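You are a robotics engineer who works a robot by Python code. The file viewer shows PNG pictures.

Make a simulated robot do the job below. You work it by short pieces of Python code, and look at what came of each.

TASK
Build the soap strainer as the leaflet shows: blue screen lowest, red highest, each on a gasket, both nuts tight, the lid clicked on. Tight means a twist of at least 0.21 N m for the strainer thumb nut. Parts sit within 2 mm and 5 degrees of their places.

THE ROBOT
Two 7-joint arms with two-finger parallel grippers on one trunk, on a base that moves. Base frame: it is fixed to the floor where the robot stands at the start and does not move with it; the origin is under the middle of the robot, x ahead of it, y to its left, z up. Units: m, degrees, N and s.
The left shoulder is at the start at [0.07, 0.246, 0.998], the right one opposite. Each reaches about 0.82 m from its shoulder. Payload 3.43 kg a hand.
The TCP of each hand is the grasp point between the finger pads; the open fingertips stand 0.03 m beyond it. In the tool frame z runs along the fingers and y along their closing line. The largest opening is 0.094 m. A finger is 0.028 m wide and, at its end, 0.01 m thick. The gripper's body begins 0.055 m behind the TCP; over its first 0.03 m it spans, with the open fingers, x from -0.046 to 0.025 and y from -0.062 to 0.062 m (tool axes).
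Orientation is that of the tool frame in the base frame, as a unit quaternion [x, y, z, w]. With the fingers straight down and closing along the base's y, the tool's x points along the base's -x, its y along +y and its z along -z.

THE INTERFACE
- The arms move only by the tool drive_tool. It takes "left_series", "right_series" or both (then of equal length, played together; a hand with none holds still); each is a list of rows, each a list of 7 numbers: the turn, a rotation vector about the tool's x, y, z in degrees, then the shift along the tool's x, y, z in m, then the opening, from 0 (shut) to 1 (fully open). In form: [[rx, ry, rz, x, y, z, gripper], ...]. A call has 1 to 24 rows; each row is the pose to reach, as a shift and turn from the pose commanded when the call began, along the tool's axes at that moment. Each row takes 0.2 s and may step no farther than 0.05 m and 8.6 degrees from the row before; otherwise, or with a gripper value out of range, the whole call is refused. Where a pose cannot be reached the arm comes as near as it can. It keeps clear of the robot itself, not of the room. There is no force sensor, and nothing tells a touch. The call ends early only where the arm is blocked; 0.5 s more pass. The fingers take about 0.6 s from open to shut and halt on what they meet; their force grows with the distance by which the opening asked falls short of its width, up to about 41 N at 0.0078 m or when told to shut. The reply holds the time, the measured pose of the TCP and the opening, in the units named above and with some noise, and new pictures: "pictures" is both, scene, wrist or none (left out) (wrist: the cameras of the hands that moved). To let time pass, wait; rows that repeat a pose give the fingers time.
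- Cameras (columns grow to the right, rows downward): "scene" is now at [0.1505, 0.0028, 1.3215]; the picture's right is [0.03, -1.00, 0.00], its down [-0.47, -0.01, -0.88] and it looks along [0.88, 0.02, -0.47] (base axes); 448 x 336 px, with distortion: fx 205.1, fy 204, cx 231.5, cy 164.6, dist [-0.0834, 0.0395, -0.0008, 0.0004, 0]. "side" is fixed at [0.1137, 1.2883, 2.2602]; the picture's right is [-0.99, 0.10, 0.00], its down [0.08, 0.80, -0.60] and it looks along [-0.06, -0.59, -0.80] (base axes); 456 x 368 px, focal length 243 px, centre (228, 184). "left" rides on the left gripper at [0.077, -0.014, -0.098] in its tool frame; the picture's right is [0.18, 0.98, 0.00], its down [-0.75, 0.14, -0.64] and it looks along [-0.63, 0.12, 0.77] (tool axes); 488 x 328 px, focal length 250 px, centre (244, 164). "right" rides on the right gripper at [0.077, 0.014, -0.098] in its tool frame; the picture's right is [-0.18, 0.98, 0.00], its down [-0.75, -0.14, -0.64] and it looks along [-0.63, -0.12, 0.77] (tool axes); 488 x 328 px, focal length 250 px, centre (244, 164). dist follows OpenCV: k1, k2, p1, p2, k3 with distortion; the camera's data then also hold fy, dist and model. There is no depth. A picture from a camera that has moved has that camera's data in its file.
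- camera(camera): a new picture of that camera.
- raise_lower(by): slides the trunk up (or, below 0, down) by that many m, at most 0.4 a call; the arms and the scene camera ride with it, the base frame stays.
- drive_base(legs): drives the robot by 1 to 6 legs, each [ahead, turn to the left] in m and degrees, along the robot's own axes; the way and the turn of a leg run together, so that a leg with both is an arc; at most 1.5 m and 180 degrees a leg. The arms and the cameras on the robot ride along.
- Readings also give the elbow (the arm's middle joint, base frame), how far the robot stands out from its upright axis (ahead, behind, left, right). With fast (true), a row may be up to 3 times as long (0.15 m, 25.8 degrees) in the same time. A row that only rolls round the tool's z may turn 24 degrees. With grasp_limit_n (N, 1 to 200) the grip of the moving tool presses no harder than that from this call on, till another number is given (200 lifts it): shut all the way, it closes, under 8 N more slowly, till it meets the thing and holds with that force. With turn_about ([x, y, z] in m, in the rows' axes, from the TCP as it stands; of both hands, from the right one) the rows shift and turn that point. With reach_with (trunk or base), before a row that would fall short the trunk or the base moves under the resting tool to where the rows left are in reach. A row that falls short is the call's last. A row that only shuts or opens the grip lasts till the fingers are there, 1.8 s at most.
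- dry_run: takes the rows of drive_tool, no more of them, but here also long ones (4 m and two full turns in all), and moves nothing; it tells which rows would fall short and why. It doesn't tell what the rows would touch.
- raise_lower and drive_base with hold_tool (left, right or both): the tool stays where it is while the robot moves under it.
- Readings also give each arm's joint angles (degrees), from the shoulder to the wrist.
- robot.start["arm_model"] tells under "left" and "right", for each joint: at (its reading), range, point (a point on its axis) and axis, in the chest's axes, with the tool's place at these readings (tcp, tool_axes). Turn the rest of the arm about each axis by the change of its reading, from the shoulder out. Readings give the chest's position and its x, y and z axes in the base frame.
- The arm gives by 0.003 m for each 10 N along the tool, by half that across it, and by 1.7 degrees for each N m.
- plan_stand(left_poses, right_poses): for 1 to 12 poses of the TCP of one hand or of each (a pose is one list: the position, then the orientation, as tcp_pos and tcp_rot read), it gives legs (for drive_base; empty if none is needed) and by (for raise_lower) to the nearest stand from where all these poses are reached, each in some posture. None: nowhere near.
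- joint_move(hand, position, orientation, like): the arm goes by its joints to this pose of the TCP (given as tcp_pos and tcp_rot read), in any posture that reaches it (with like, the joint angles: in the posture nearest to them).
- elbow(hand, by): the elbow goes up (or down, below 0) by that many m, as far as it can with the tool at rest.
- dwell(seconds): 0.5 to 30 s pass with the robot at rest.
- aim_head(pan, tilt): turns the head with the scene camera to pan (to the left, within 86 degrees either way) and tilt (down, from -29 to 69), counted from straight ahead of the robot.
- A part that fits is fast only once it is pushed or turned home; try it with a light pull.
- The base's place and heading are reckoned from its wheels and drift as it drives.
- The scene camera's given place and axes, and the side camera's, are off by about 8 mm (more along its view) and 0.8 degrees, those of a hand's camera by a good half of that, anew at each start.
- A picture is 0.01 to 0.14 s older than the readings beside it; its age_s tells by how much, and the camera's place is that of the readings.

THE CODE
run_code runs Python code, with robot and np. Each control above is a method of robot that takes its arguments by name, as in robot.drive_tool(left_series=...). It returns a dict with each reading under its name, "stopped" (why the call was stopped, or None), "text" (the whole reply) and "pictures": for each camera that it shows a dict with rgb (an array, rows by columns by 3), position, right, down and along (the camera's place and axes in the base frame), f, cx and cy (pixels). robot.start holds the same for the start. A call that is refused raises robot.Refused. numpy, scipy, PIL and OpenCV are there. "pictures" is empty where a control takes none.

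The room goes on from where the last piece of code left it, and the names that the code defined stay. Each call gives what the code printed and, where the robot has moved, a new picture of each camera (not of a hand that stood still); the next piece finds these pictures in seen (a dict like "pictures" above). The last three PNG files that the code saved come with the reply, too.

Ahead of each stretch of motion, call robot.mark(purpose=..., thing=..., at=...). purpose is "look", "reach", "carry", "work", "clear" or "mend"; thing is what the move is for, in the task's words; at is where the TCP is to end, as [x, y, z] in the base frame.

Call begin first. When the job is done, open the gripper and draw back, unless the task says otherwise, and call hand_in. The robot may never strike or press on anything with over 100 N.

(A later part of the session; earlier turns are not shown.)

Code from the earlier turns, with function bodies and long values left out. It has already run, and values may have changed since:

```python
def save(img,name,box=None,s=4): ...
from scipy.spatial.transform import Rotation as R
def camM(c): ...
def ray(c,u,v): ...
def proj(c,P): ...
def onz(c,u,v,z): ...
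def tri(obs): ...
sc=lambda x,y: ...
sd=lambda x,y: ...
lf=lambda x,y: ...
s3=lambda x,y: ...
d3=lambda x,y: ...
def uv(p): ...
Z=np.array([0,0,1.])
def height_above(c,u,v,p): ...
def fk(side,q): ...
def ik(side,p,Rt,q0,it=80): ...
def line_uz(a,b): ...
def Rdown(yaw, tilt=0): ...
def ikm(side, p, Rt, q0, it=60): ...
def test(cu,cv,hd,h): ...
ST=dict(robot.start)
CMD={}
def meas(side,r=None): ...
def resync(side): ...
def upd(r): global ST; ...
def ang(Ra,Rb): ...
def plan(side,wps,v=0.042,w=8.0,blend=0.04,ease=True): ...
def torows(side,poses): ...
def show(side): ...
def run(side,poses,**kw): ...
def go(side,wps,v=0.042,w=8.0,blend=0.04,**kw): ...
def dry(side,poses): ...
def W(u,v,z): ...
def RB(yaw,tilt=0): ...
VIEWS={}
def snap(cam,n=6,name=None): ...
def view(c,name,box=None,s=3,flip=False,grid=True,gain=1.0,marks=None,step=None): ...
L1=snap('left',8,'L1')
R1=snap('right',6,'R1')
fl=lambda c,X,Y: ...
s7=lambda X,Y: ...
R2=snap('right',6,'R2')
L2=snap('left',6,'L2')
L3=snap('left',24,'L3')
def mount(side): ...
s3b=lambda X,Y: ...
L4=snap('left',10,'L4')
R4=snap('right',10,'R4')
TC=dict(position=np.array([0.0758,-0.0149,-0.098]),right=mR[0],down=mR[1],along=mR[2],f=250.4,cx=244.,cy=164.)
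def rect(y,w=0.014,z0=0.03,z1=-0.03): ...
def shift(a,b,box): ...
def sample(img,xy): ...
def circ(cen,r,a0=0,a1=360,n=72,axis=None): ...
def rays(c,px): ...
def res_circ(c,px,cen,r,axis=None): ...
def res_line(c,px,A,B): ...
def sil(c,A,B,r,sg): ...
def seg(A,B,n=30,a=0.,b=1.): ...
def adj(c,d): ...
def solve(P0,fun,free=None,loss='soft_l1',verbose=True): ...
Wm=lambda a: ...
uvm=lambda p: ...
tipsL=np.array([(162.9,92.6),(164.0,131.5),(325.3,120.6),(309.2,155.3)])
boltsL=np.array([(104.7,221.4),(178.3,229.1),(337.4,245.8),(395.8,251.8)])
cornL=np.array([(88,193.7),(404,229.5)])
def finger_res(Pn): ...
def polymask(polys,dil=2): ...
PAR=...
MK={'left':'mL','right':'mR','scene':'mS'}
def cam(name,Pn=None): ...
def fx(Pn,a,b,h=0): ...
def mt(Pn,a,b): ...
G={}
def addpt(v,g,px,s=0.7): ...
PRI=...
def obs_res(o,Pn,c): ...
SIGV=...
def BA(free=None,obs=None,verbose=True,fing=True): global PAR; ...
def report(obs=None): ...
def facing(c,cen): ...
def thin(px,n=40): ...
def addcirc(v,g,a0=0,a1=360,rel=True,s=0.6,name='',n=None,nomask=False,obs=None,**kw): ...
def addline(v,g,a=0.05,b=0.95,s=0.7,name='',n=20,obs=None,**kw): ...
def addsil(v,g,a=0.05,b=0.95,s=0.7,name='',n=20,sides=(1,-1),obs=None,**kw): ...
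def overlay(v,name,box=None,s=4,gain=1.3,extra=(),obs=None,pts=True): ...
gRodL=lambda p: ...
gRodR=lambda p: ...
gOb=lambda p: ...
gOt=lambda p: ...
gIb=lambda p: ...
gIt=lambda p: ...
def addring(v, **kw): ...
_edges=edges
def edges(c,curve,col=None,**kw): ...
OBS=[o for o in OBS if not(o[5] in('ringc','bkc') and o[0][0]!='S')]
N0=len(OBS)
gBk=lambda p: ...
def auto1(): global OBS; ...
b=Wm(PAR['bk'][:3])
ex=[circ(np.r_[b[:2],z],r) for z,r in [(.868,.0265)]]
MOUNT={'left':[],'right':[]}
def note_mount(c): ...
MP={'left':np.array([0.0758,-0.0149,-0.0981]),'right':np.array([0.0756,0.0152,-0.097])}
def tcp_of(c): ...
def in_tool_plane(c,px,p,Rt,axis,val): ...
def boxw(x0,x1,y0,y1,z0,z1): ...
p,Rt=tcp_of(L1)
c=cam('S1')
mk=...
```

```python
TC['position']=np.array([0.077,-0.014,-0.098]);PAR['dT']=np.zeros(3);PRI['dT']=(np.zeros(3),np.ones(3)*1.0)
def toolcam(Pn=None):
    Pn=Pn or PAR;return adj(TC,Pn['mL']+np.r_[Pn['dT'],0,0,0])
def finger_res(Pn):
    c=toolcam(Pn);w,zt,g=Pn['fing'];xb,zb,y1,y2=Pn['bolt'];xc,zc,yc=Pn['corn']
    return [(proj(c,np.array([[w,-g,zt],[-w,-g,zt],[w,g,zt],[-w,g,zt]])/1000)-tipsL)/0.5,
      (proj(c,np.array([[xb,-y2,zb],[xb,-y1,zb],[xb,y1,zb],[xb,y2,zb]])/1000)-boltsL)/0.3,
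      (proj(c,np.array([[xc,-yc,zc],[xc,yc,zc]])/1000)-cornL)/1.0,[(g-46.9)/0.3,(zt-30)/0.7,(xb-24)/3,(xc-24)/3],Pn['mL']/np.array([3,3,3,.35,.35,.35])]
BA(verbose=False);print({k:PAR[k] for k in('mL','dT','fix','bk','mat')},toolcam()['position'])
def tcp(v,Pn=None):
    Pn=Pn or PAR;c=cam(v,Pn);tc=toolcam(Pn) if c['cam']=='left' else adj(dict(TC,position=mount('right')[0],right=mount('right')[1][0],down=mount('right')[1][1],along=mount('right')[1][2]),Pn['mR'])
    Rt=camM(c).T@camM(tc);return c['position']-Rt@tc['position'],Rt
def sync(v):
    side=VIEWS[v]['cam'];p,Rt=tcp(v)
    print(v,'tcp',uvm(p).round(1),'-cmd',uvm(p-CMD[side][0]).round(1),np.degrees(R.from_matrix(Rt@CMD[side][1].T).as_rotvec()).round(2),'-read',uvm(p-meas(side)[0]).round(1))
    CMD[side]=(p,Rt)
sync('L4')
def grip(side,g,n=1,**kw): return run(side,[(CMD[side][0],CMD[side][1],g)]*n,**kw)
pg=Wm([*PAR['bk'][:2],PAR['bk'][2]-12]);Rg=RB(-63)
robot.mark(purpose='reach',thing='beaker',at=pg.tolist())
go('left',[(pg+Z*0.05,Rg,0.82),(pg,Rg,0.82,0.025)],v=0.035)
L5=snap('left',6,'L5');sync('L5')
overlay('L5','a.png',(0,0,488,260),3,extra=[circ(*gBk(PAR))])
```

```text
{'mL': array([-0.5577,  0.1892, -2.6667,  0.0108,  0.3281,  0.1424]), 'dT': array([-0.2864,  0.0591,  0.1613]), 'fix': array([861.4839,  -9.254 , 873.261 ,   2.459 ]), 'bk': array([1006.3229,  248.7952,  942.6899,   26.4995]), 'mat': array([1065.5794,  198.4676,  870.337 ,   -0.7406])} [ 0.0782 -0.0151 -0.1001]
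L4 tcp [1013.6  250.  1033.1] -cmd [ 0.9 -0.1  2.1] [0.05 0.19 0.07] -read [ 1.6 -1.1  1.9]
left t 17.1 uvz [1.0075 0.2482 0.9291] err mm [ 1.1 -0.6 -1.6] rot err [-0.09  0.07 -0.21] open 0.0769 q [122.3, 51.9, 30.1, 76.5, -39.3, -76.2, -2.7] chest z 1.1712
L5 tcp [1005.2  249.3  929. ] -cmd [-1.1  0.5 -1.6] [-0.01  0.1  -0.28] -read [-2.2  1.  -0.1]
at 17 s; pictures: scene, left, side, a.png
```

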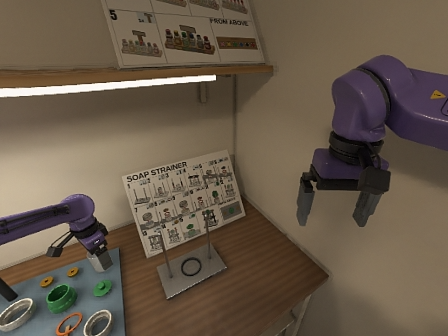

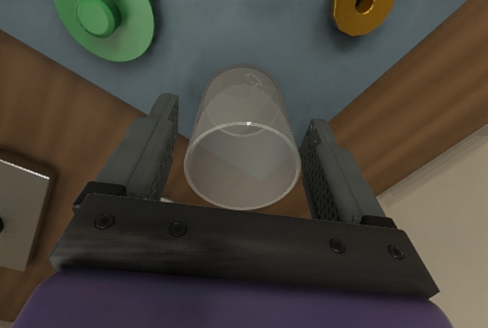

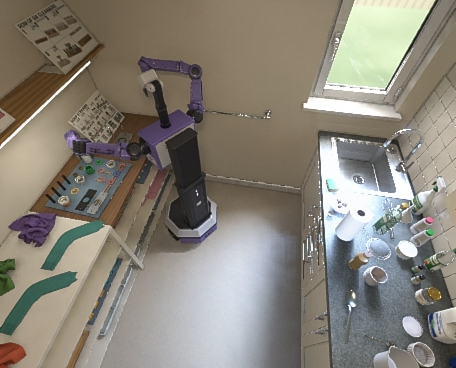

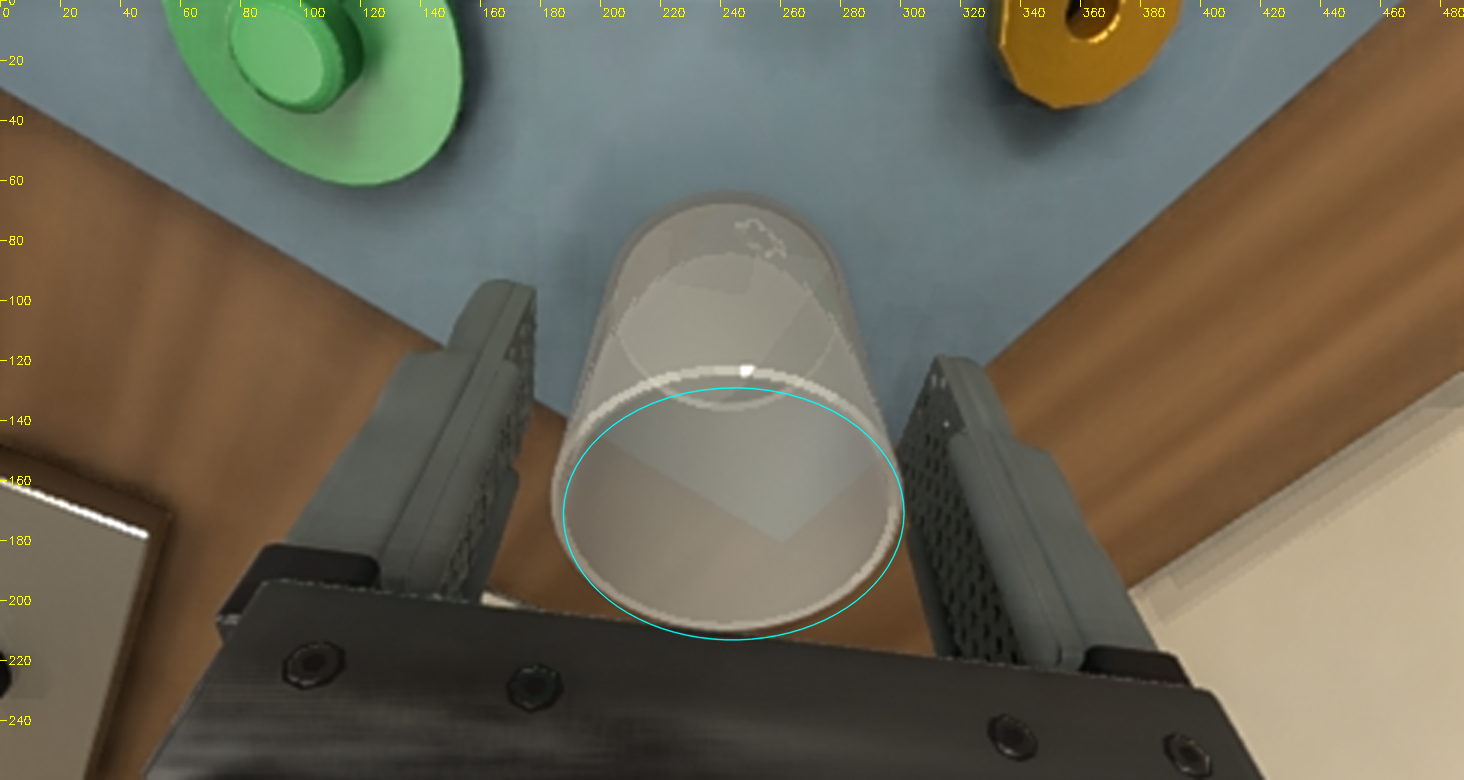

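```python
print(ST['text'])
r5=ST['pictures']
print('seen',{k:v for k,v in seen['left'].items() if k!='rgb'})
print('snap',{k:v for k,v in L5.items() if k not in('rgb','st','cmd')})
tmp=[]
PAR['dL5']=np.zeros(6)
L5['cam']='left'
for rg in (7,3):
    tmp=[]
    addcirc('L5',gBk,mode='ridge',rng=rg,name='bk',thr=2,obs=tmp,nomask=True)
    addline('L5',lambda p:(mt(p,0,55),mt(p,0,150)),0.0,rng=rg,name='matback',col=(.5,0,-.7),obs=tmp,mask=None);addline('L5',lambda p:(mt(p,-95,0),mt(p,-170,0)),0.0,rng=rg,name='matright',col=(-.5,0,.7),obs=tmp,mask=None)
    tmp.append(('L5','pt',G['pBL'],np.array([49.6,178.3]),0.7,'pBL'));tmp.append(('L5','pt',G['matc'],np.array([260.3,180.7]),0.7,'matc'))
    PAR=solve(PAR,lambda Pn:[obs_res(o,Pn,cam('L5',Pn)) for o in tmp]+[Pn['dL5']/np.array([3,3,3,.3,.3,.3])],free=['dL5'])
report(tmp)
p,Rt=tcp('L5');print('\nfit',uvm(p),'read',uvm(meas('left')[0]),'want',uvm(pg),np.degrees(R.from_matrix(Rt@Rg.T).as_rotvec()))
overlay('L5','a.png',(0,0,488,260),3,obs=tmp)
```

```text
t: 17.1
left_tcp_pos: [1.0357, -0.0626, 0.9291]
left_tcp_rot: [0.646, 0.763, -0.001, 0.0]
left_opening: 0.0769
left_joint angles: [122.3, 51.9, 30.1, 76.5, -39.3, -76.2, -2.7]
left_elbow: [0.8406, 0.1788, 1.2506]
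right_tcp_pos: [0.4917, -0.3696, 1.255]
right_tcp_rot: [0.416, 0.909, 0.0, 0.0]
right_opening: 0.094
right_joint angles: [150.8, 36.8, 60.3, 96.2, 95.0, 121.0, -171.7]
right_elbow: [0.1635, -0.3537, 1.3809]
left joints allow a turn about the tool's z of: [180.0, -220.0]
trunk travel left (down, up): [-0.748, 0.092]
robot x, y, heading: [0.3295, 0.0642, -49.3]
stands out: [0.61, 0.272, 0.54, 0.477]
chest position: [0.331, 0.0613, 1.1712]
chest axes: [[0.6553, -0.7554, -0.0001], [0.7554, 0.6553, 0.0], [0.0001, -0.0001, 1.0]]
head pan, tilt: [1.6, 28.3]
seen {'position': array([1.0074, 0.0125, 1.027 ]), 'right': array([ 0.9393,  0.3432, -0.0016]), 'down': array([ 0.264 , -0.7194,  0.6424]), 'along': array([ 0.2193, -0.6038, -0.7664]), 'f': 250.4, 'cx': 244.0, 'cy': 164.0, 'age_s': 0.02}
snap {'position': array([1.0074, 0.0125, 1.027 ]), 'right': array([ 0.9393,  0.3432, -0.0016]), 'down': array([ 0.264 , -0.7194,  0.6424]), 'along': array([ 0.2193, -0.6038, -0.7664]), 'f': 250.4, 'cx': 244.0, 'cy': 164.0, 'age_s': 0.02, 'cam': 'left'}
n 86 rms 2.17 med 0.29
  dL5 [ 0.96  0.94  1.18 -0.64  0.05  0.23] +- [0.5  0.37 0.33 0.16 0.22 0.08]
n 87 rms 1.0 med 0.25
  dL5 [ 0.91  1.1   1.36 -0.58  0.07  0.22] +- [0.5  0.38 0.34 0.16 0.22 0.08]
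L5 circ bk (45, np.float64(-0.0), np.float64(0.72)) | L5 line matback (15, np.float64(-0.03), np.float64(0.1)) | L5 line matright (17, np.float64(0.01), np.float64(0.13)) | L5 pt pBL [-2.5  0.4] | L5 pt matc [ 1.  -0.1] | 
fit [1007.7354  247.7527  929.5214] read [1007.4614  248.2231  929.1   ] want [1006.3229  248.7952  930.6899] [-0.4791 -0.2891 -0.4032]
at 17 s; pictures: a.png
```

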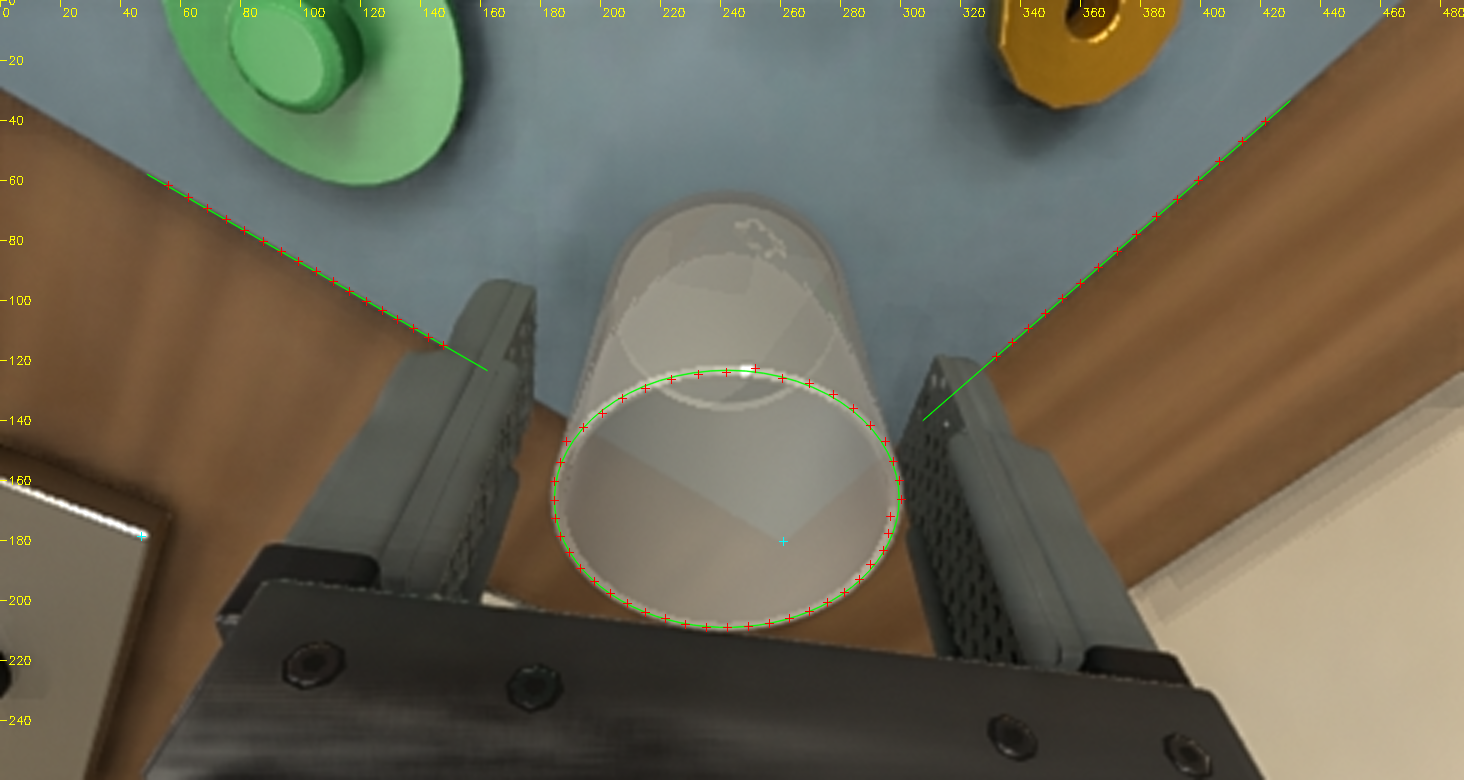

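```python
OBS+=[o for o in tmp]
BA(verbose=False)
PAR['lid']=np.array([917,249,879,24.]);PAR['lidk']=np.array([891,8.]);PAR['nut1']=np.array([1018,333,882,15.])
gLid=lambda p:(Wm(p['lid'][:3]),p['lid'][3]/1000);gLidK=lambda p:(Wm([*p['lid'][:2],p['lidk'][0]]),p['lidk'][1]/1000)
p,e=tri([(cam('L1'),368.7,85.7),(cam('L5'),92,18.5)]);print(uvm(p),e);PAR['lid'][:2]=uvm(p)[:2];PAR['lidk'][0]=uvm(p)[2];PAR['lid'][2]=uvm(p)[2]-12
p,e=tri([(cam('L1'),423,120.8),(cam('L5'),364,3)]);print(uvm(p),e);PAR['nut1'][:3]=uvm(p)
gN1=lambda p:(Wm(p['nut1'][:3]),p['nut1'][3]/1000)
ex=[circ(*g(PAR)) for g in(gLid,gLidK,gN1)]
overlay('L5','a.png',(30,0,420,90),4,extra=ex,pts=False);overlay('L1','b.png',(330,50,450,140),8,extra=ex,pts=False);overlay('L4','c.png',(100,0,330,60),6,extra=ex,pts=False)
```

```text
[915.4507 250.217  894.2032] [0.0005, 0.0005]
[1016.832   333.7846  885.5968] [0.0, 0.0]
at 17 s; pictures: a.png, b.png, c.png
```

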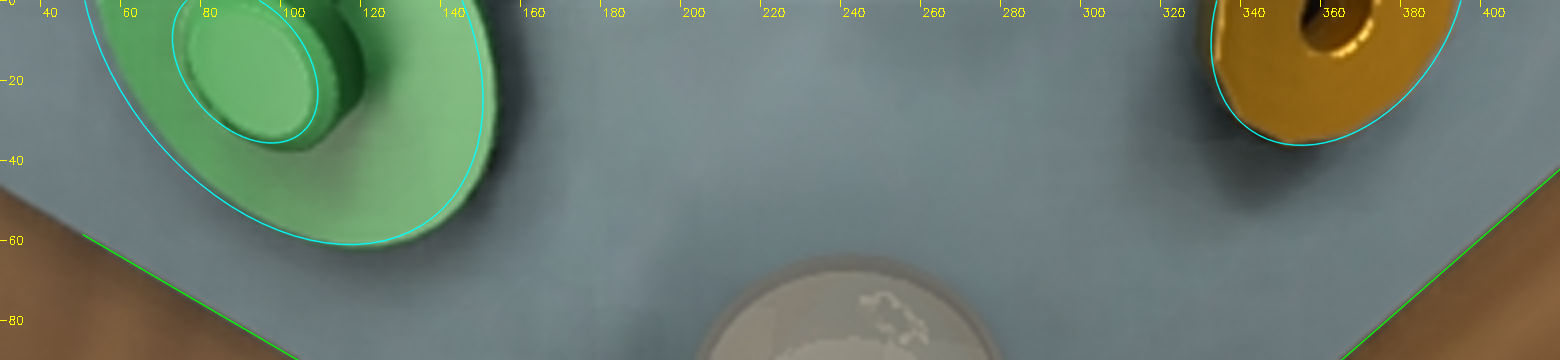

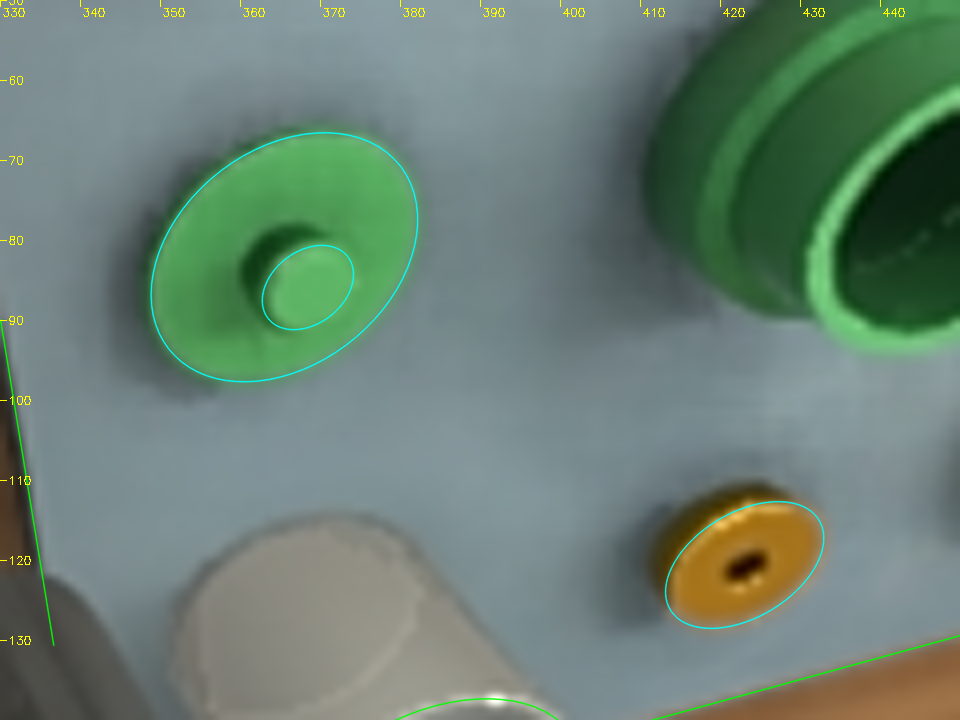

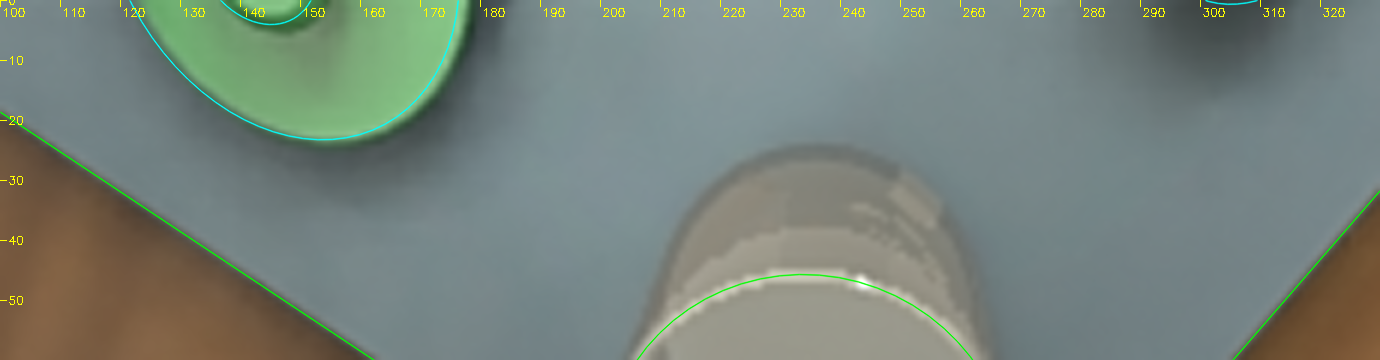

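```python
def readcam(c):
    side=c['cam'];p,Rm=meas(side,c['st']);mp,mR=mount(side);M=mR@Rm.T
    return dict(c,position=p+Rm@mp,right=M[0],down=M[1],along=M[2])
MODE='read'
def cam(name,Pn=None):
    Pn=Pn or PAR;c=VIEWS[name];d=Pn[MK[c['cam']]]+Pn.get('d'+name,0)
    if MODE=='read' and c['cam']!='scene':
        if '_rc' not in c: c['_rc']={k:v for k,v in readcam(c).items()}
        c=c['_rc']
    return adj(c,d)
MODE='cam'
OBS=[o for o in OBS if not(o[0]=='L5' and o[5] in('bk','pBL'))]
addcirc('L5',gBk,-70,70,mode='ridge',rng=3,name='bk',thr=2,nomask=True);addcirc('L5',gBk,110,250,mode='ridge',rng=3,name='bk',thr=2,nomask=True)
OBS.append(('L5','pt',G['pBL'],np.array([49.0,178.3]),1.2,'pBL'))
for v in('L1','L4','L5'): addcirc(v,gLid,rng=4.5,col=(0,-1,.7),name='lid',nomask=True)
OBS.append(('L1','pt',lambda p:Wm(p['nut1'][:3]),np.array([423,120.6]),0.4,'nut1'));OBS.append(('L5','pt',lambda p:Wm(p['nut1'][:3]),np.array([364.3,2.5]),1.0,'nut1'))
PRI['nut1']=(PAR['nut1'].copy(),np.array([20,20,20,1.]));PRI['lidk']=(PAR['lidk'].copy(),np.array([5,2.]))
for MODE in('cam','read'):
    SIGV['left']=np.array([.7,.7,.7,.12,.12,.12]);SIGV['right']=SIGV['left']
    BA(verbose=False)
    print(MODE,{k:PAR[k].round(2) for k in('mL','dT','fix','fdim','bk','mat','lid','dL1','dL4','dL5','dR1','dR4')})
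    print('cost',sum(np.sum(2*(np.sqrt(1+obs_res(o,PAR,cam(o[0]))**2)-1)) for o in OBS),sum(np.sum((PAR['d'+v]/SIGV['left'])**2) for v in('L1','L4','L5','R1','R4')))
    for v in('L1','L4','L5'):
        p,Rt=tcp(v);pr,Rr=meas('left',VIEWS[v]['st']);print(v,uvm(p),'-read',uvm(p-pr),np.degrees(R.from_matrix(Rt@Rr.T).as_rotvec()))
```

```text
cam {'mL': array([-0.61,  0.03, -2.82, -0.02,  0.38,  0.14]), 'dT': array([-0.36,  0.13,  0.23]), 'fix': array([861.01,  -9.23, 872.57,   2.5 ]), 'fdim': array([67.85,  3.8 , 99.31, 58.87]), 'bk': array([1005.64,  249.3 ,  942.51,   26.53]), 'mat': array([1064.88,  198.76,  869.64,   -0.75]), 'lid': array([916.16, 250.26, 880.14,  24.34]), 'dL1': array([-0.07, -0.23, -0.44,  0.07, -0.02, -0.08]), 'dL4': array([-0.26, -0.62,  0.06,  0.05, -0.02, -0.02]), 'dL5': array([ 0.58,  1.32,  0.09, -0.13,  0.06,  0.14]), 'dR1': array([ 0.11, -0.19, -0.05,  0.02,  0.01, -0.04]), 'dR4': array([-0.07,  0.22,  0.21,  0.  , -0.02,  0.04])}
cost 149.2501898093957 10.103895141975617
L1 [ 783.2269  102.577  1147.6986] -read [-0.2547 -1.2058 -0.0014] [-0.0344 -0.0227 -0.0663]
L4 [1013.0256  250.4117 1032.6282] -read [ 1.0157 -0.6944  1.4282] [0.0953 0.0823 0.0843]
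L5 [1006.5851  248.8025  930.0085] -read [-0.8763  0.5794  0.9085] [ 0.0077 -0.149  -0.1369]
read {'mL': array([-0.78, -0.28, -3.06, -0.14,  0.3 ,  0.16]), 'dT': array([-0.01,  0.17,  0.32]), 'fix': array([860.72,  -8.95, 872.22,   2.4 ]), 'fdim': array([68.02,  3.81, 99.53, 58.97]), 'bk': array([1005.4 ,  249.99,  942.29,   26.44]), 'mat': array([1064.69,  199.15,  869.23,   -0.81]), 'lid': array([916.18, 250.82, 879.63,  24.37]), 'dL1': array([-0.27, -0.13, -0.04,  0.03, -0.08,  0.02]), 'dL4': array([ 0.46,  0.75,  0.26, -0.01,  0.05, -0.07]), 'dL5': array([-0.17, -0.66, -0.62, -0.02,  0.02,  0.21]), 'dR1': array([ 0.03, -0.11,  0.03,  0.01, -0.02, -0.03]), 'dR4': array([0.03, 0.12, 0.12, 0.02, 0.01, 0.02])}
cost 150.0351064084433 8.1444831027174
L1 [ 782.846   103.5609 1147.738 ] -read [-0.6356 -0.222   0.038 ] [-0.0184  0.055  -0.0654]
L4 [1012.7311  251.0849 1031.6398] -read [ 0.7213 -0.0213  0.4398] [-0.0167  0.0045  0.0885]
L5 [1006.6407  249.1112  929.3094] -read [-0.8207  0.888   0.2094] [ 0.0376 -0.1458 -0.1531]
at 17 s; pictures: none, as the robot has not moved
```

```python
def avgcam(c):
    a=readcam(c);M1=camM(a);u_,_,vt=np.linalg.svd(camM(c));M2=u_@vt
    u_,_,vt=np.linalg.svd(0.4*M1+0.6*M2);M=u_@vt
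    return dict(a,position=0.55*a['position']+0.45*np.array(c['position']),right=M[0],down=M[1],along=M[2])
def cam(name,Pn=None):
    Pn=Pn or PAR;c=VIEWS[name];d=Pn[MK[c['cam']]]+Pn.get('d'+name,0)
    if c['cam']!='scene':
        if '_ac' not in c: c['_ac']=avgcam(c)
        c=c['_ac']
    return adj(c,d)
SIGV['left']=np.array([.55,.55,.55,.09,.09,.09]);SIGV['right']=SIGV['left']
BA(verbose=False);print({k:PAR[k].round(2) for k in('mL','dT','fix','fdim','fring','rodh','bk','mat','lid','dL1','dL4','dL5') if k!='rodh'},PAR['rodh'])
sync('L5')
robot.mark(purpose='reach',thing='beaker',at=CMD['left'][0].tolist())
grip('left',0.0,grasp_limit_n=15)
L6=snap('left',6,'L6')
print(ST['text'])
```

```text
{'mL': array([-0.6 , -0.13, -3.11, -0.06,  0.34,  0.15]), 'dT': array([-0.27,  0.22,  0.36]), 'fix': array([860.72,  -8.81, 872.35,   2.45]), 'fdim': array([67.93,  3.81, 99.41, 58.91]), 'fring': array([32.53, 28.69,  6.21]), 'bk': array([1005.39,  249.9 ,  942.37,   26.47]), 'mat': array([1064.61,  199.24,  869.41,   -0.78]), 'lid': array([916.01, 250.81, 879.89,  24.36]), 'dL1': array([-0.16, -0.24, -0.11,  0.06, -0.04, -0.04]), 'dL4': array([ 0.08,  0.02,  0.19,  0.01,  0.01, -0.04]), 'dL5': array([ 0.14,  0.13, -0.27, -0.05,  0.03,  0.16])} 202.20430342771812
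L5 tcp [1006.5  249.2  929.5] -cmd [ 1.3 -0.1  0.5] [-0.04 -0.14 -0.07] -read [-0.9  0.9  0.4]
left t 19.1 uvz [1.0077 0.2482 0.9296] err mm [ 1.2 -1.   0.1] rot err [-0.04  0.12  0.14] open 0.0546 q [122.4, 51.9, 30.1, 76.4, -39.1, -76.2, -2.7] chest z 1.1712
t: 19.1
left_tcp_pos: [1.0359, -0.0627, 0.9296]
left_tcp_rot: [0.646, 0.763, -0.001, 0.0]
left_opening: 0.0546
left_joint angles: [122.4, 51.9, 30.1, 76.4, -39.1, -76.2, -2.7]
left_elbow: [0.8437, 0.1795, 1.2496]
right_tcp_pos: [0.4916, -0.3695, 1.2551]
right_tcp_rot: [0.416, 0.909, 0.0, 0.0]
right_opening: 0.094
right_joint angles: [150.8, 36.8, 60.3, 96.2, 95.0, 121.0, -171.7]
right_elbow: [0.1635, -0.3537, 1.3809]
left joints allow a turn about the tool's z of: [180.0, -220.0]
trunk travel left (down, up): [-0.748, 0.092]
robot x, y, heading: [0.3295, 0.0642, -49.3]
stands out: [0.61, 0.272, 0.54, 0.477]
chest position: [0.3309, 0.0613, 1.1712]
chest axes: [[0.6553, -0.7554, 0.0], [0.7554, 0.6553, 0.0], [0.0, 0.0, 1.0]]
head pan, tilt: [1.6, 28.3]
at 19 s; pictures: scene, left, side
```

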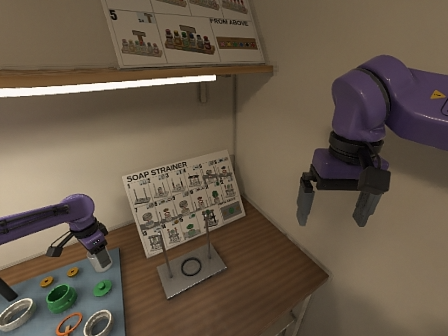

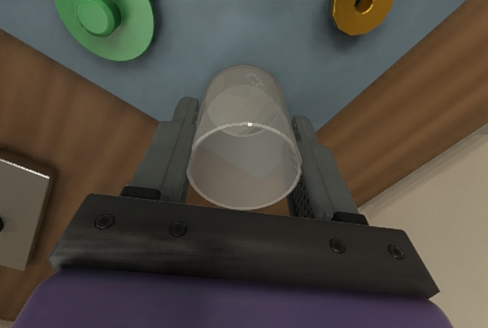

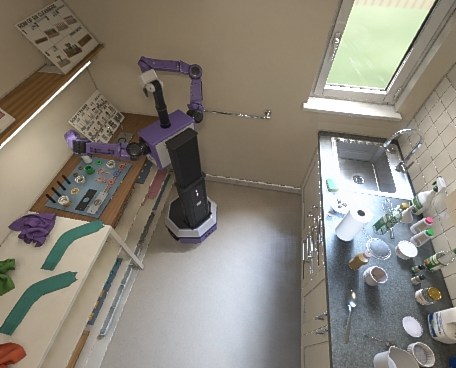

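```python
p0=CMD['left'][0]
cen=fx(PAR,0,0,0)
pt_=cen+Z*(0.0601+0.022)
robot.mark(purpose='carry',thing='beaker',at=(cen+Z*0.0601).tolist())
ps=plan('left',[(p0+Z*0.075,Rg,None,0.035),(W(0.945,0.11,1.075),Rg),(W(0.925,0.035,1.075),Rg),(cen+Z*0.185,Rg,None,0.03),(pt_,Rg,None,0.03)],blend=[0.05,0.04,0.03,0.025])
def clear_rods(ps,held=None):
    # least distance (mm) from the rods to a box model of the hand
    B=[(-24,24,-62,62,-55,-110),(-47,-20,-32,32,-55,-112),(-42,42,-42,42,-105,-235),(62,103,-35,5,-88,-130),(35,70,-25,5,-110,-140)]
    best=(1e9,)
    for i,(p,Rm,g) in enumerate(ps):
        o=47*g if held is None else held
        for nm,a,b in(('L',G['rLb'](PAR),G['rLt'](PAR)),('R',G['rRb'](PAR),G['rRt'](PAR))):
            q=(seg(a,b,60)-p)@Rm*1000
            for j,(x0,x1,y0,y1,z0,z1) in enumerate(B+[(-14,14,o,o+16,30,-55),(-14,14,-o-16,-o,30,-55)]):
                lo=np.array([x0,y0,z1]);hi=np.array([x1,y1,z0]);d=np.linalg.norm(np.maximum(0,np.maximum(lo-q,q-hi)),axis=1).min()-4
                if d<best[0]: best=(round(d,1),i,nm,j)
    return best
print(clear_rods(ps,27.5),clear_rods([(cen+Z*0.06,Rg,0.75)]));dry('left',ps)
print(np.array([uvm(p) for p,_,_ in ps]).round(0))
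```

```text
(np.float64(10.8), 14, 'R', 1) (np.float64(10.8), 0, 'R', 1)
15 rows; every row is in reach
[[1007.  249.  948.]
 [1006.  248.  982.]
 [ 998.  230. 1012.]
 [ 984.  197. 1031.]
 [ 969.  164. 1048.]
 [ 954.  130. 1064.]
 [ 941.   93. 1074.]
 [ 929.   54. 1075.]
 [ 910.   26. 1071.]
 [ 887.    9. 1065.]
 [ 866.   -5. 1053.]
 [ 861.   -9. 1025.]
 [ 861.   -9.  996.]
 [ 861.   -9.  967.]
 [ 861.   -9.  954.]]
at 19 s; pictures: scene, side
```

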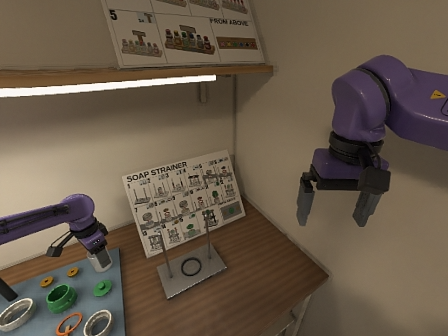

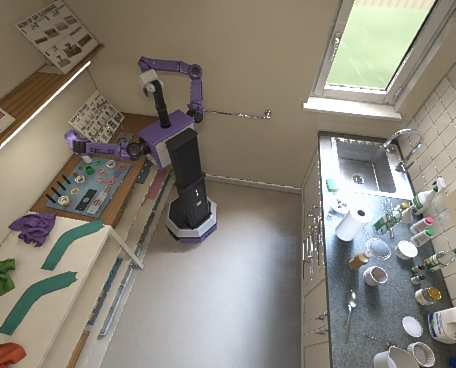

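```python
r=run('left',ps)
L7=snap('left',8,'L7');R7=snap('right',8,'R7');S7=snap('scene',6,'S7')
p,Rt=tcp('L7');print(uvm(p))
overlay('L7','a.png',(60,0,420,240),4,extra=[circ(*g(PAR)) for g in(gOb,gIt)]+[seg(*gRodL(PAR)[:2],b=0.5),seg(*gRodR(PAR)[:2],b=0.5)])
overlay('R7','b.png',(330,0,488,170),6,extra=[circ(*g(PAR)) for g in(gOb,gIt)])
```

```text
left t 22.7 uvz [ 0.8614 -0.011   0.9545] err mm [ 0.7 -2.2  0. ] rot err [-0.01  0.16  0.12] open 0.0546 q [122.2, 18.6, 37.3, 83.4, -29.5, -69.8, 26.5] chest z 1.1684
[861.6387 -10.8229 954.3365]
at 23 s; pictures: scene, left, side, a.png, b.png
```

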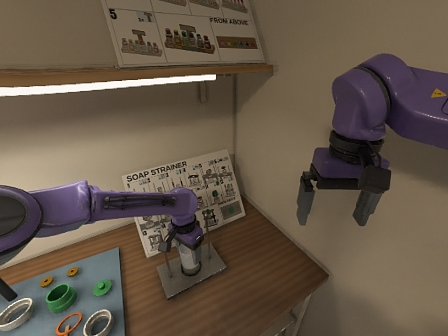

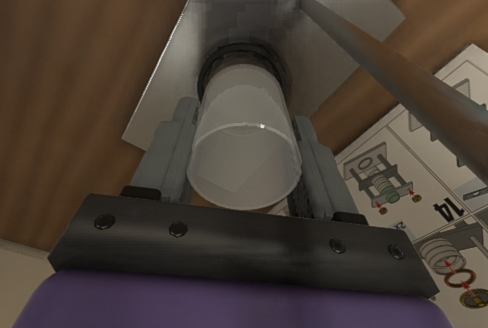

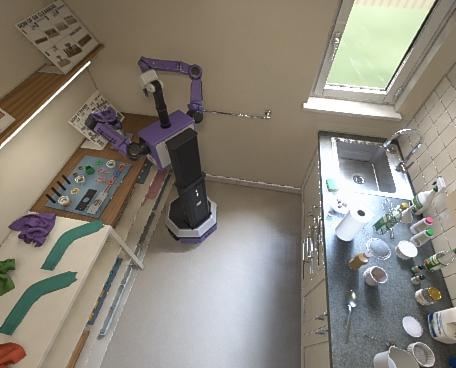

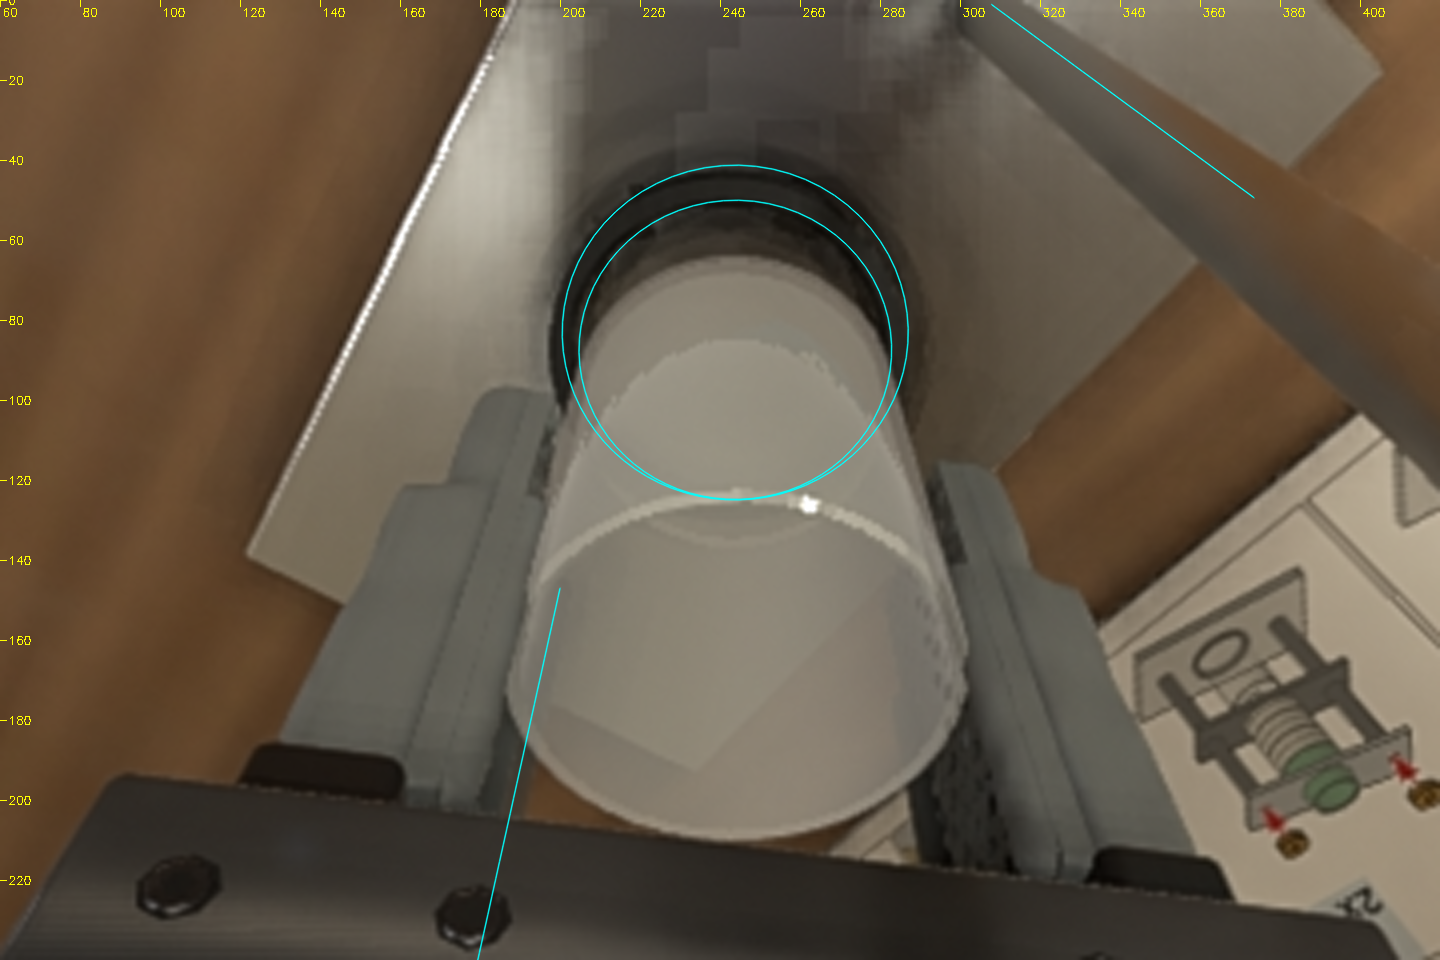

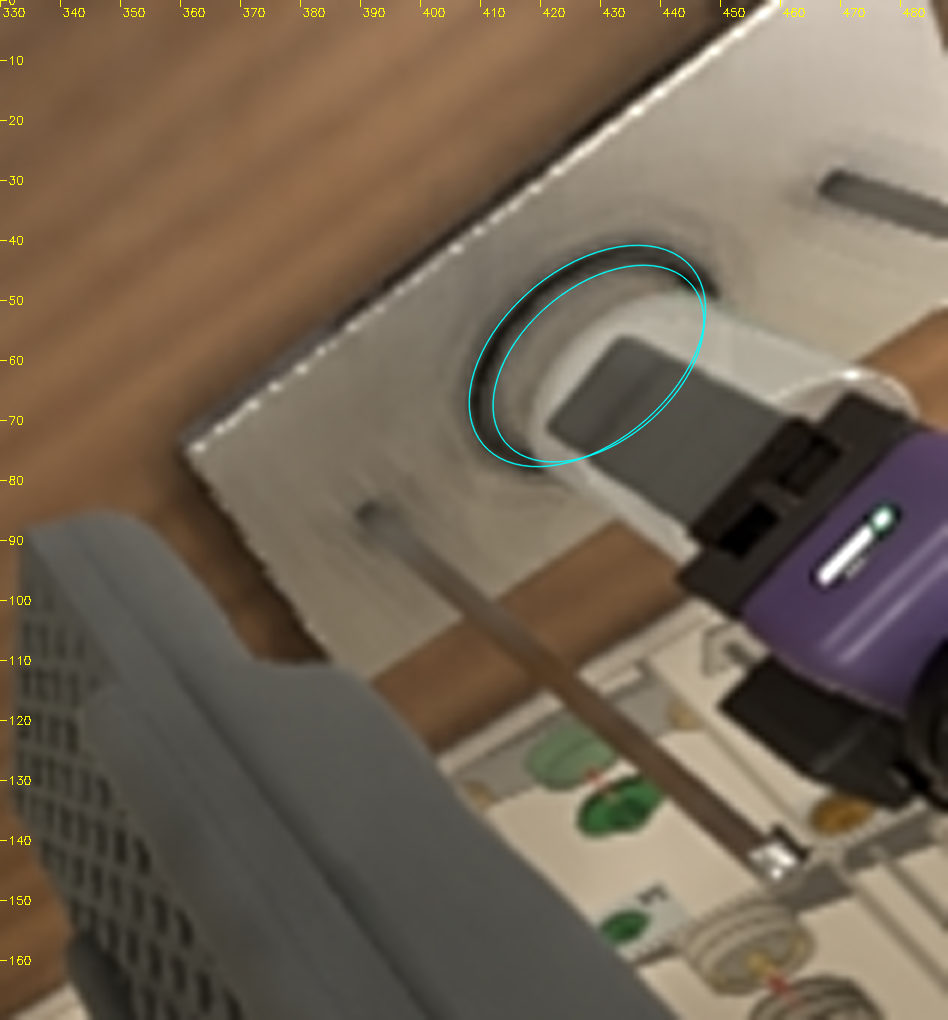

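```python
e=lambda a,b:(lambda p:(G[a](p),G[b](p)))
def drop(v,names=None):
    global OBS
    OBS=[o for o in OBS if not(o[0]==v and (names is None or o[5] in names))]
def obsL7():
    drop('L7')
    addpt('L7','pFR',(121.6,138.6),1.0);addpt('L7','pBL',(405.7,18),1.0);addpt('L7','pBR',(233.7,192.7),1.0)
    addline('L7',e('pBL','pBR'),0.02,0.12,rng=3,name='back',n=8,mask=None);addline('L7',e('pBL','pBR'),0.27,0.46,rng=3,name='back',n=10,mask=None)
    addline('L7',e('pFR','pBR'),0.02,0.18,rng=3,name='right',n=8,mask=None)
    addline('L7',e('pFR','pFL'),0.03,0.7,rng=3,name='front',col=(-.3,-.6,-.8),mask=None,s=1.5)
    addsil('L7',gRodL,0.1,0.6,rng=4,mask=None,thr=2,name='rodL',n=24)
    addcirc('L7',gOb,-50,50,rng=2.5,name='Ob',col=(.6,.6,.6),thr=2,mask=None)
obsL7();BA(verbose=False);obsL7();BA(verbose=False)
print({k:np.round(PAR[k],2) for k in('mL','dT','fix','fdim','fring','rodh','dL1','dL4','dL5','dL7')});report([o for o in OBS if o[0]=='L7'])
p,Rt=tcp('L7');c=cam('L7')
PAR['h']=uvm(p)+[0,0,12.8];PAR['hr']=np.array([PAR['bk'][3]])
gH=lambda q:(Wm(q['h']),q['hr'][0]/1000)
for it in range(2):
    tmp=[];addcirc('L7',gH,-70,70,mode='ridge',rng=4,thr=1,mask=None,obs=tmp);addcirc('L7',gH,120,240,mode='ridge',rng=3,thr=1,mask=None,obs=tmp)
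    PAR=solve(PAR,lambda q:[obs_res(o,q,c) for o in tmp]+[[(q['h'][2]-uvm(p)[2]-12.8)/0.3]],free=['h'])
print('in hand',Rt.T@(Wm(PAR['h'])-p)*1000,'tcp',uvm(p),'off ring',PAR['h']-PAR['fix'][:3])
overlay('L7','a.png',(60,0,488,240),3,obs=[o for o in OBS if o[0]=='L7']+tmp,extra=[circ(Wm(PAR['h'])-Z*0.073,0.0275)])
```

```text
{'mL': array([-0.52, -0.39, -3.95, -0.02,  0.35,  0.15]), 'dT': array([-0.39,  0.62,  0.81]), 'fix': array([860.15,  -9.05, 871.86,   2.52]), 'fdim': array([67.99,  3.9 , 99.53, 59.07]), 'fring': array([32.65, 28.75,  6.2 ]), 'rodh': np.float64(202.79), 'dL1': array([-0.67, -0.22, -0.25,  0.04, -0.04, -0.05]), 'dL4': array([ 0.01,  0.12,  0.29,  0.  ,  0.02, -0.04]), 'dL5': array([ 0.11, -0.05,  0.03, -0.05,  0.04,  0.14]), 'dL7': array([ 0.58, -0.04, -0.4 ,  0.02, -0.01,  0.02])}
L7 pt pFR [0.9 1.2] | L7 pt pBL [0.4 0.1] | L7 pt pBR [0.1 0.3] | L7 line back (5, np.float64(0.47), np.float64(0.09)) | L7 line back (9, np.float64(-0.53), np.float64(0.34)) | L7 line right (8, np.float64(-0.06), np.float64(0.1)) | L7 line front (18, np.float64(0.2), np.float64(0.12)) | L7 sil rodL (22, np.float64(0.08), np.float64(0.09)) | L7 sil rodL (21, np.float64(-0.06), np.float64(0.17)) | L7 circ Ob (11, np.float64(-0.21), np.float64(0.66)) | n 32 rms 1.06 med 0.34
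  h [861.71  -9.04 966.99] +- [0.15 0.18 0.24]
n 33 rms 1.72 med 0.63
  h [861.79  -8.93 967.03] +- [0.16 0.19 0.25]
in hand [  0.5755   0.4648 -12.3561] tcp [861.6121  -9.6743 954.6735] off ring [ 1.6394  0.1167 95.1715]
at 23 s; pictures: a.png
```

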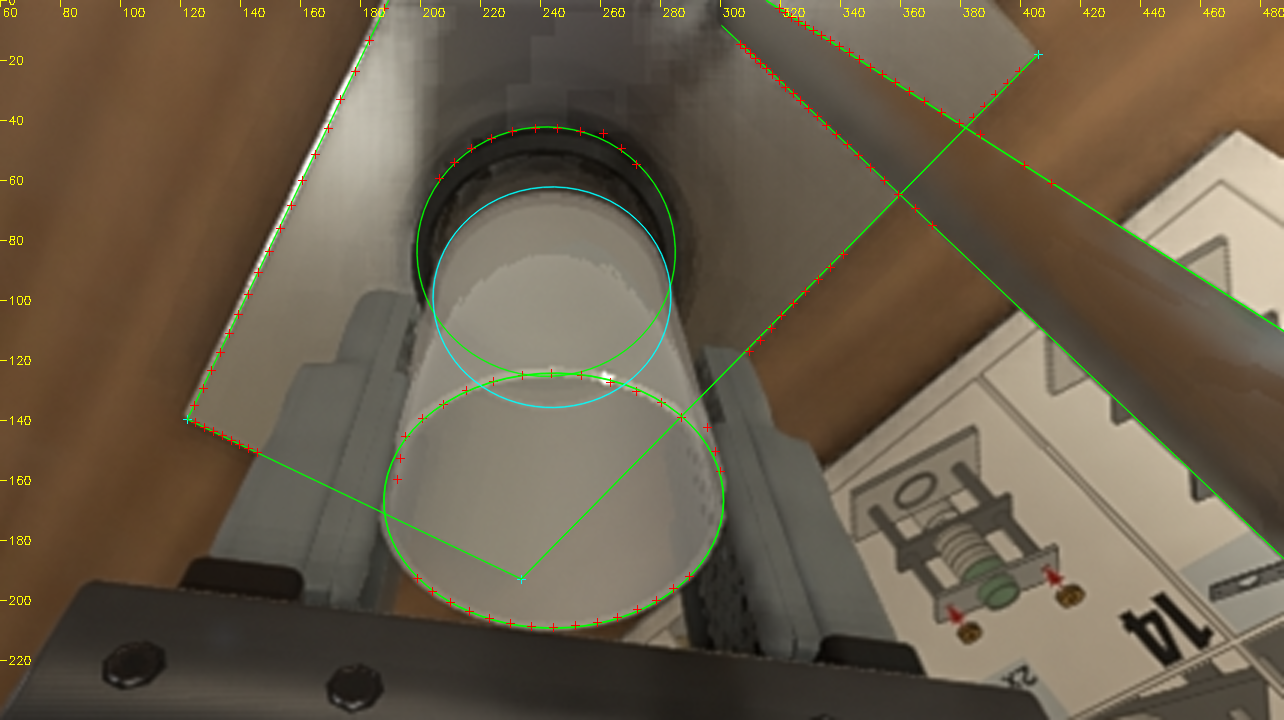

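```python
sync('L7');p0=CMD['left'][0]
d=Wm([-1.5,-0.1,0])
go('left',[(p0+d-Z*0.011,Rg,None,0.012),(p0+d-Z*0.0224,Rg,None,0.006)],blend=0.002)
L8=snap('left',6,'L8');R8=snap('right',6,'R8')
overlay('L8','a.png',(140,20,340,220),5,extra=[circ(*g(PAR)) for g in(gOb,gIt)])
overlay('R8','b.png',(380,10,488,120),8,extra=[circ(*g(PAR)) for g in(gOb,)])
```

```text
L7 tcp [861.6  -9.7 954.7] -cmd [ 0.9 -0.9  0.2] [-0.06  0.14  0.11] -read [0.2 1.4 0.2]
left t 23.8 uvz [ 0.8608 -0.0087  0.9328] err mm [0.7 1.1 0.5] rot err [-0.01  0.16  0.12] open 0.0546 q [120.2, 17.9, 36.4, 83.3, -31.0, -66.9, 25.9] chest z 1.1684
at 24 s; pictures: scene, left, side, a.png, b.png
```

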